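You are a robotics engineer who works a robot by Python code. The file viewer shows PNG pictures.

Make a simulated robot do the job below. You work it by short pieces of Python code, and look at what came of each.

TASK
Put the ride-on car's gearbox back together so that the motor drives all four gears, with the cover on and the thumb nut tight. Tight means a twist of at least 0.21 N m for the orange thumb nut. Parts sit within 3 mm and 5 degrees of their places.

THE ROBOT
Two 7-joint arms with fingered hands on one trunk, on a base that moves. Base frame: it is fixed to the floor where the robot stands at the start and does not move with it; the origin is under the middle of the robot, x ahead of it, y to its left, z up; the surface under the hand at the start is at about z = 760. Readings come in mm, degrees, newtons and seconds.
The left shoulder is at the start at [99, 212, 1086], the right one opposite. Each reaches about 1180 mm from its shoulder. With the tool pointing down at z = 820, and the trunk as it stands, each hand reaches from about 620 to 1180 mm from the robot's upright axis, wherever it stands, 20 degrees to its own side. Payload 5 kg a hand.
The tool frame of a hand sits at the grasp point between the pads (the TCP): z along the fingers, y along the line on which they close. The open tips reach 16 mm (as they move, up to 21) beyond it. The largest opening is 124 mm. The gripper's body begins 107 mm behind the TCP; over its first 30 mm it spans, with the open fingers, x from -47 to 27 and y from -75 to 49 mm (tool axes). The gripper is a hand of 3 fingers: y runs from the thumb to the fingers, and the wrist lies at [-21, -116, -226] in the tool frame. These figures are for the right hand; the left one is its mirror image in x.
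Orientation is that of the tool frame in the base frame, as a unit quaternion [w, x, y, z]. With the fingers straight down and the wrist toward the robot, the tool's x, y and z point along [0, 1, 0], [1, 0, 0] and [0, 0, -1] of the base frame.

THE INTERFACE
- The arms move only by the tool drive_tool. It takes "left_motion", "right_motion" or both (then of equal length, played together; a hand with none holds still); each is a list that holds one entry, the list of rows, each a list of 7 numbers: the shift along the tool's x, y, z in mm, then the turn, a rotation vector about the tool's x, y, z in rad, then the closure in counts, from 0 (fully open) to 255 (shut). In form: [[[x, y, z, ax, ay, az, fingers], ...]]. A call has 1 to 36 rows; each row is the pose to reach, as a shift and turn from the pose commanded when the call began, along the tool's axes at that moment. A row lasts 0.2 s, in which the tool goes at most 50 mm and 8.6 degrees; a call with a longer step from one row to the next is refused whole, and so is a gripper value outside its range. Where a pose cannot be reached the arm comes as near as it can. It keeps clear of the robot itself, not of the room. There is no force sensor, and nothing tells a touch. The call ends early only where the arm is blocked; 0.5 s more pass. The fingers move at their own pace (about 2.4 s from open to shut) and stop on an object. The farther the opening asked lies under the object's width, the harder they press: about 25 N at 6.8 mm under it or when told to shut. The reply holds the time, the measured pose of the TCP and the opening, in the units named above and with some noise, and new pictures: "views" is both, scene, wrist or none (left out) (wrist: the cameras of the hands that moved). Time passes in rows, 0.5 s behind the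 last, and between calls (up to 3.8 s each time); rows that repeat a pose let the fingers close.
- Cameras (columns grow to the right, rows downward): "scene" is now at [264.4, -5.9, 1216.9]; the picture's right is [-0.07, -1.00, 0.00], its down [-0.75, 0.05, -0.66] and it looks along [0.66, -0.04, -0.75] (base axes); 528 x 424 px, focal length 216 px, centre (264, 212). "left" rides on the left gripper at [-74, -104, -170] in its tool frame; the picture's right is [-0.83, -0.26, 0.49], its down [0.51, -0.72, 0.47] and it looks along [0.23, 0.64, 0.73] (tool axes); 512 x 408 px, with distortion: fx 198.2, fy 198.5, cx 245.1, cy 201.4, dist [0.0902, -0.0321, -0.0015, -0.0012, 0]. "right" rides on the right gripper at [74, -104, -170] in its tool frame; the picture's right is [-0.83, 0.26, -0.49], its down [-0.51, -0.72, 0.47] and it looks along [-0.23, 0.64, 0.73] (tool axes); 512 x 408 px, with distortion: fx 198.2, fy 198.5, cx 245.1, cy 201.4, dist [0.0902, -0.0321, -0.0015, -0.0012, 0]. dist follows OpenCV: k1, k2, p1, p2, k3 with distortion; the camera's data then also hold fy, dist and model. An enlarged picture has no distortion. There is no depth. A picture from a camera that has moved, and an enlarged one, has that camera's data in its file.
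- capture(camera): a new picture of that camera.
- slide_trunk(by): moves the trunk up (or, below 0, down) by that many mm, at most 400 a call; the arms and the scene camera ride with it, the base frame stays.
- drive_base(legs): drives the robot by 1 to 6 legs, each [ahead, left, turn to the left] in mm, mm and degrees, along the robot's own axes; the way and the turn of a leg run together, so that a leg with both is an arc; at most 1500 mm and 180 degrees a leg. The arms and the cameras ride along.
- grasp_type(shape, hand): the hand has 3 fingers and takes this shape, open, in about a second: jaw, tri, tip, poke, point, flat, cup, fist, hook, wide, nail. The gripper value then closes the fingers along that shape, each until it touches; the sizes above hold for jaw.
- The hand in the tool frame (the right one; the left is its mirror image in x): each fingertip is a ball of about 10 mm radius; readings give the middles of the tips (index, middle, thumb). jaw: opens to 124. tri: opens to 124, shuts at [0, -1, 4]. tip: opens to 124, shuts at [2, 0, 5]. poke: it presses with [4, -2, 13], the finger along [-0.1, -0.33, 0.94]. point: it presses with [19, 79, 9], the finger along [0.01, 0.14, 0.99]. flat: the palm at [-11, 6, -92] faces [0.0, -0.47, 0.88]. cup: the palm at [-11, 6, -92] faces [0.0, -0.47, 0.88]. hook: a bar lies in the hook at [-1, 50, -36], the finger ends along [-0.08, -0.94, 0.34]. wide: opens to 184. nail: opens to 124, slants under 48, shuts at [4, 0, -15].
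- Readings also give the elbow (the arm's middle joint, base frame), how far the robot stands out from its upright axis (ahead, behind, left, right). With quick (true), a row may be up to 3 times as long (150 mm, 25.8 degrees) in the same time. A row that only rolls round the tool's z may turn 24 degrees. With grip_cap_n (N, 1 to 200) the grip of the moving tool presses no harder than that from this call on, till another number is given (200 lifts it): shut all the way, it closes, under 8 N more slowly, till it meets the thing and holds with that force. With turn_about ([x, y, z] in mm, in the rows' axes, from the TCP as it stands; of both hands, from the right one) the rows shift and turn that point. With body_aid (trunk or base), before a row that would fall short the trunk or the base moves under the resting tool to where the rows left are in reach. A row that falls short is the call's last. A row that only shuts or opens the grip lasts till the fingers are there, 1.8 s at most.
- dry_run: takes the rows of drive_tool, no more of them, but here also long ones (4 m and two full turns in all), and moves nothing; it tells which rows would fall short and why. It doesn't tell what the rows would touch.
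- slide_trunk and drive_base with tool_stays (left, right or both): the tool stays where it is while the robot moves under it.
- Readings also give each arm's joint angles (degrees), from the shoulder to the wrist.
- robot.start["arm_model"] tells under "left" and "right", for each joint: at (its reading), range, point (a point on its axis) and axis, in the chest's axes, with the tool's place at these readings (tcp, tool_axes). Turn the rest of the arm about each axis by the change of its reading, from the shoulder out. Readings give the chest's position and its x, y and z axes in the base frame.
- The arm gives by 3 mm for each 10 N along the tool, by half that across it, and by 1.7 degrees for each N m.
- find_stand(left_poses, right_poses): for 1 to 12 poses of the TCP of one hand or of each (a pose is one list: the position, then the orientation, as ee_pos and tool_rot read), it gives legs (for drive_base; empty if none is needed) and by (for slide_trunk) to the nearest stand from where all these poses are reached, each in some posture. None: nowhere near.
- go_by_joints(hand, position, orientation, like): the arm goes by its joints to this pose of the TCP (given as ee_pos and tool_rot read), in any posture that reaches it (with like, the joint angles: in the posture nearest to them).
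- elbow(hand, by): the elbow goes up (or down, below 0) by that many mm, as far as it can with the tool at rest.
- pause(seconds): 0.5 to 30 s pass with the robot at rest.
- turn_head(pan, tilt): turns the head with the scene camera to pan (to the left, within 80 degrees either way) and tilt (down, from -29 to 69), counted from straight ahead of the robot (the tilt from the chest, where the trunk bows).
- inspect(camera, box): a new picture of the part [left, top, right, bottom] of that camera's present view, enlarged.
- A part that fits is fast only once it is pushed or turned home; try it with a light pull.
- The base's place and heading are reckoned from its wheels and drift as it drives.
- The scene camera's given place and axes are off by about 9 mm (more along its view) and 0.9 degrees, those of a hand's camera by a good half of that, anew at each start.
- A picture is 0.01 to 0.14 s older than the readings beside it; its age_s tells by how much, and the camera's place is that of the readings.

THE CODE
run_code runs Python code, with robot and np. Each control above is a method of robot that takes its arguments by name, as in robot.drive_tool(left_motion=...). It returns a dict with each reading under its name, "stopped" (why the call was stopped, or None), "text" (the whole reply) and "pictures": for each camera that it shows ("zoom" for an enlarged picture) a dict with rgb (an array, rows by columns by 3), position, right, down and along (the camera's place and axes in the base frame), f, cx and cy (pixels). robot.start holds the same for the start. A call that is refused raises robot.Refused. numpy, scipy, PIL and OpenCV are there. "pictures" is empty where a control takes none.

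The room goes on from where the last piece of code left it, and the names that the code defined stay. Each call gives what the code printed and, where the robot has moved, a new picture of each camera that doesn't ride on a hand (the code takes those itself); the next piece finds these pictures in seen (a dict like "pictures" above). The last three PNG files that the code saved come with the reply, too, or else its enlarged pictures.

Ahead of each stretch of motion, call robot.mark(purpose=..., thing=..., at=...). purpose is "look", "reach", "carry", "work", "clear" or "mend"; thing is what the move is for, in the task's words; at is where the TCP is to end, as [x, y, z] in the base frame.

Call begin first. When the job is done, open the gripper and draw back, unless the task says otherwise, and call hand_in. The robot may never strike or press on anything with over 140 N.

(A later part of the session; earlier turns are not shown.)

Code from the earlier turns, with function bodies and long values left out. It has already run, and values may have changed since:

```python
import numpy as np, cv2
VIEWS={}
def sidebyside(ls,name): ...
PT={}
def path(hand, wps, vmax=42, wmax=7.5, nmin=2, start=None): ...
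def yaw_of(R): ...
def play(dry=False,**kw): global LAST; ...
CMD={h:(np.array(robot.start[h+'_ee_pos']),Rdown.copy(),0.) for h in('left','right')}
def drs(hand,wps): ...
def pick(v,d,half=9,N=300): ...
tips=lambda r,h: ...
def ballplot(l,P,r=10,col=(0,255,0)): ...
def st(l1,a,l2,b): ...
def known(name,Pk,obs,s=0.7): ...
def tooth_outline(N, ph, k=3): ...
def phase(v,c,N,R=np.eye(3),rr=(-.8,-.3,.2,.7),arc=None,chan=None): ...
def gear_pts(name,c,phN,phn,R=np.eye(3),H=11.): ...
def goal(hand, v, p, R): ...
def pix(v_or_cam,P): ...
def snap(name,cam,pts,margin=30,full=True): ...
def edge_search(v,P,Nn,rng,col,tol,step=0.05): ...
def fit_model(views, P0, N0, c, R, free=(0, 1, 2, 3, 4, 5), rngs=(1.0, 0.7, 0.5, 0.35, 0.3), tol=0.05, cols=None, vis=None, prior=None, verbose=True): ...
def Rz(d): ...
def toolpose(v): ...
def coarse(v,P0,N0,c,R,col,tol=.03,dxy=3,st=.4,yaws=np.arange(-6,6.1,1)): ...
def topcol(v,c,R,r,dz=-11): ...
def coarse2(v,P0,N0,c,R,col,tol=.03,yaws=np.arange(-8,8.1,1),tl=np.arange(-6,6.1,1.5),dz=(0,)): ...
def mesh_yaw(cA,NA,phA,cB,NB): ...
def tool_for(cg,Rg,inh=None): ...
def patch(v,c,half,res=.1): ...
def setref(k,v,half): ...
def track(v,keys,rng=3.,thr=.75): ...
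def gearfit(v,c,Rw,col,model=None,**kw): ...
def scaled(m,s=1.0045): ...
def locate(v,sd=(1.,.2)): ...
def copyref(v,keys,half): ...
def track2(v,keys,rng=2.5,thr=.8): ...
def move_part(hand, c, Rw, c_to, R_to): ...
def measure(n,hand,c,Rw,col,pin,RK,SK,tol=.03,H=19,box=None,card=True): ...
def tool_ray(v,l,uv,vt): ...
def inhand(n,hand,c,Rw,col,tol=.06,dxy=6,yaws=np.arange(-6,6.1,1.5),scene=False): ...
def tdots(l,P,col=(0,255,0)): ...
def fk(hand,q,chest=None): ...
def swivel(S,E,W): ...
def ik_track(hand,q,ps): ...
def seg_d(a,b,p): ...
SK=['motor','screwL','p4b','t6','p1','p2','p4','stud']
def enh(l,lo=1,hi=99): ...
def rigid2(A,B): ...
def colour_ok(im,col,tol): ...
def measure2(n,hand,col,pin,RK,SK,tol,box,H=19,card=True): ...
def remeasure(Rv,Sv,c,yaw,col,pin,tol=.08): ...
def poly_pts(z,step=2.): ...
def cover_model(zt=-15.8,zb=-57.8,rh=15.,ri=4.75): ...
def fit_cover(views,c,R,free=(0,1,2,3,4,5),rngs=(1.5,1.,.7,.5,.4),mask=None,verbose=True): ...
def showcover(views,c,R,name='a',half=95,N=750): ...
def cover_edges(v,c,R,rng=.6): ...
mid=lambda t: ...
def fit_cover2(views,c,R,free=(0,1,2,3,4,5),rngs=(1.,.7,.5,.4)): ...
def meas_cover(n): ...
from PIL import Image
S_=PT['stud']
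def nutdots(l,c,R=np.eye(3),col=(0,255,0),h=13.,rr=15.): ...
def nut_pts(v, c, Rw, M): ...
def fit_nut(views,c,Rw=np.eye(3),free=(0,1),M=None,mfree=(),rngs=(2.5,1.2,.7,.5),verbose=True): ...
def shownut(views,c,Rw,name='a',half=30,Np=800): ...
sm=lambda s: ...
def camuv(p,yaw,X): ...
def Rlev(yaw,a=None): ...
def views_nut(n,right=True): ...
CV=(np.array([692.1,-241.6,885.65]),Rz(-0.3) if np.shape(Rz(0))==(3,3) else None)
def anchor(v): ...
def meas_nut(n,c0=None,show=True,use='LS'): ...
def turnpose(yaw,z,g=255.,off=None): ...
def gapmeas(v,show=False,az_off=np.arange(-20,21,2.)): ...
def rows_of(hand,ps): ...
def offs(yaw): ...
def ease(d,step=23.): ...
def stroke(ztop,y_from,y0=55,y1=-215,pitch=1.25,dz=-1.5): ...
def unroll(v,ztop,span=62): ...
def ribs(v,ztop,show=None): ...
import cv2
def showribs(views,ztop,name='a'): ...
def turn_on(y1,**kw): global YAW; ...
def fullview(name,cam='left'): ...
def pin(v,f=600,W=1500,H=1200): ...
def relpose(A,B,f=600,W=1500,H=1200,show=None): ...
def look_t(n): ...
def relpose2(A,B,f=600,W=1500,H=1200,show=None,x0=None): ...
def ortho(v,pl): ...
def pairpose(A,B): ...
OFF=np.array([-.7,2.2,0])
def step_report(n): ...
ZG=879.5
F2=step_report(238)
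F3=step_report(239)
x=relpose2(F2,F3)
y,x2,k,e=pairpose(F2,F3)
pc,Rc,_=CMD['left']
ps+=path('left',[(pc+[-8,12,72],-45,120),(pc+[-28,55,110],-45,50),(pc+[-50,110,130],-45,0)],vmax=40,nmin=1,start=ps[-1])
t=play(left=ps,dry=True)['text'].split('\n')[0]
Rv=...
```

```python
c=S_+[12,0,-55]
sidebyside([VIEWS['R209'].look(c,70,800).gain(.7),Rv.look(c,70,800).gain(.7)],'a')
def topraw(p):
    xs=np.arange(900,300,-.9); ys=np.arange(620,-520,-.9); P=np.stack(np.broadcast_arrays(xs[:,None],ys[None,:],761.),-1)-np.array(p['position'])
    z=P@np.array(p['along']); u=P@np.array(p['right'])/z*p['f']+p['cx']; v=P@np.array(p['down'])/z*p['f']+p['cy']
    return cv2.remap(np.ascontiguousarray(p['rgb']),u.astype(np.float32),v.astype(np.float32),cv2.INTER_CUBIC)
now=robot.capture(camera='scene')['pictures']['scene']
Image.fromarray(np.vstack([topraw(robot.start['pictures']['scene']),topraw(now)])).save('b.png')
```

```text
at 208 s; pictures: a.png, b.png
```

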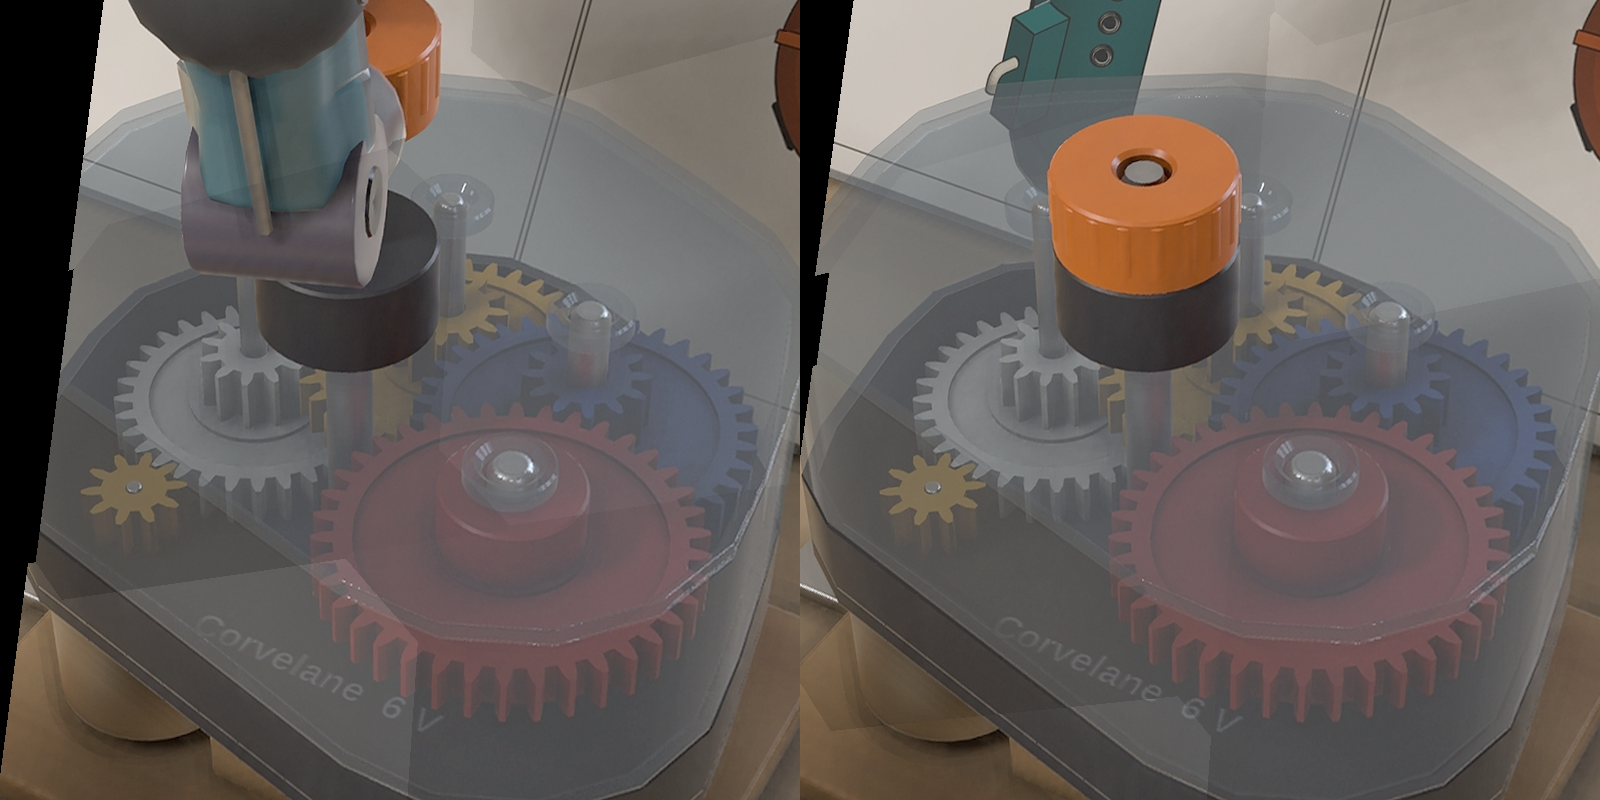

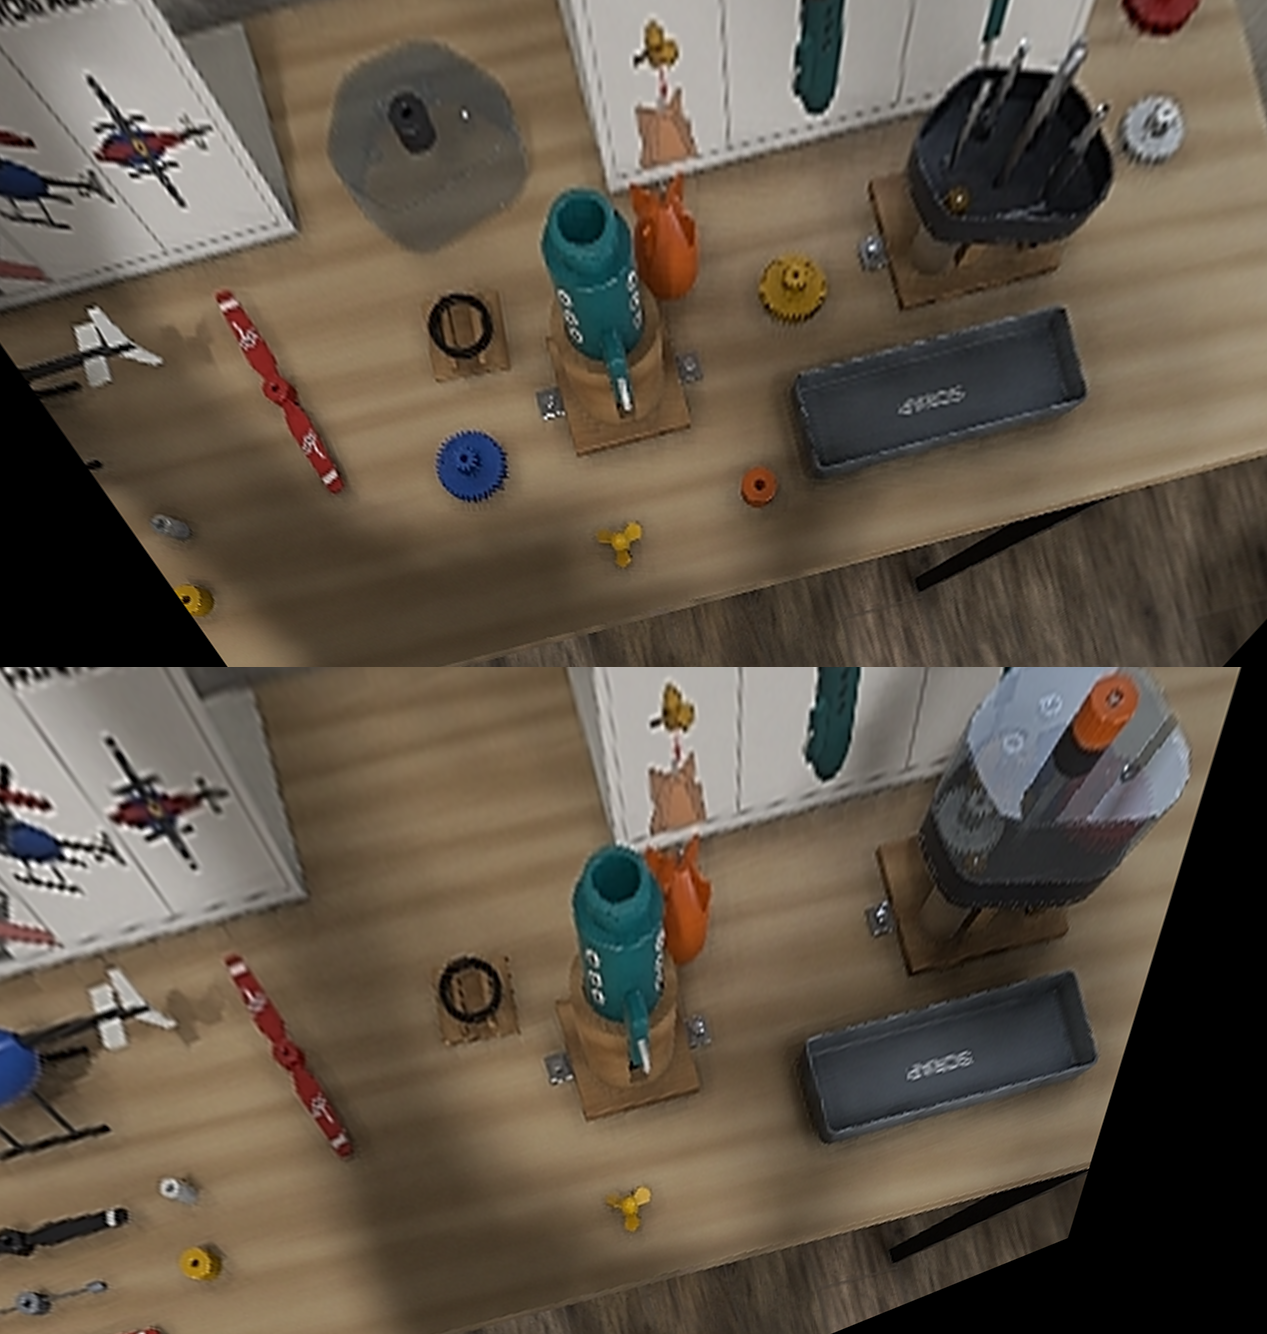

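Request:
hand_in()

```text
Handed in.
```

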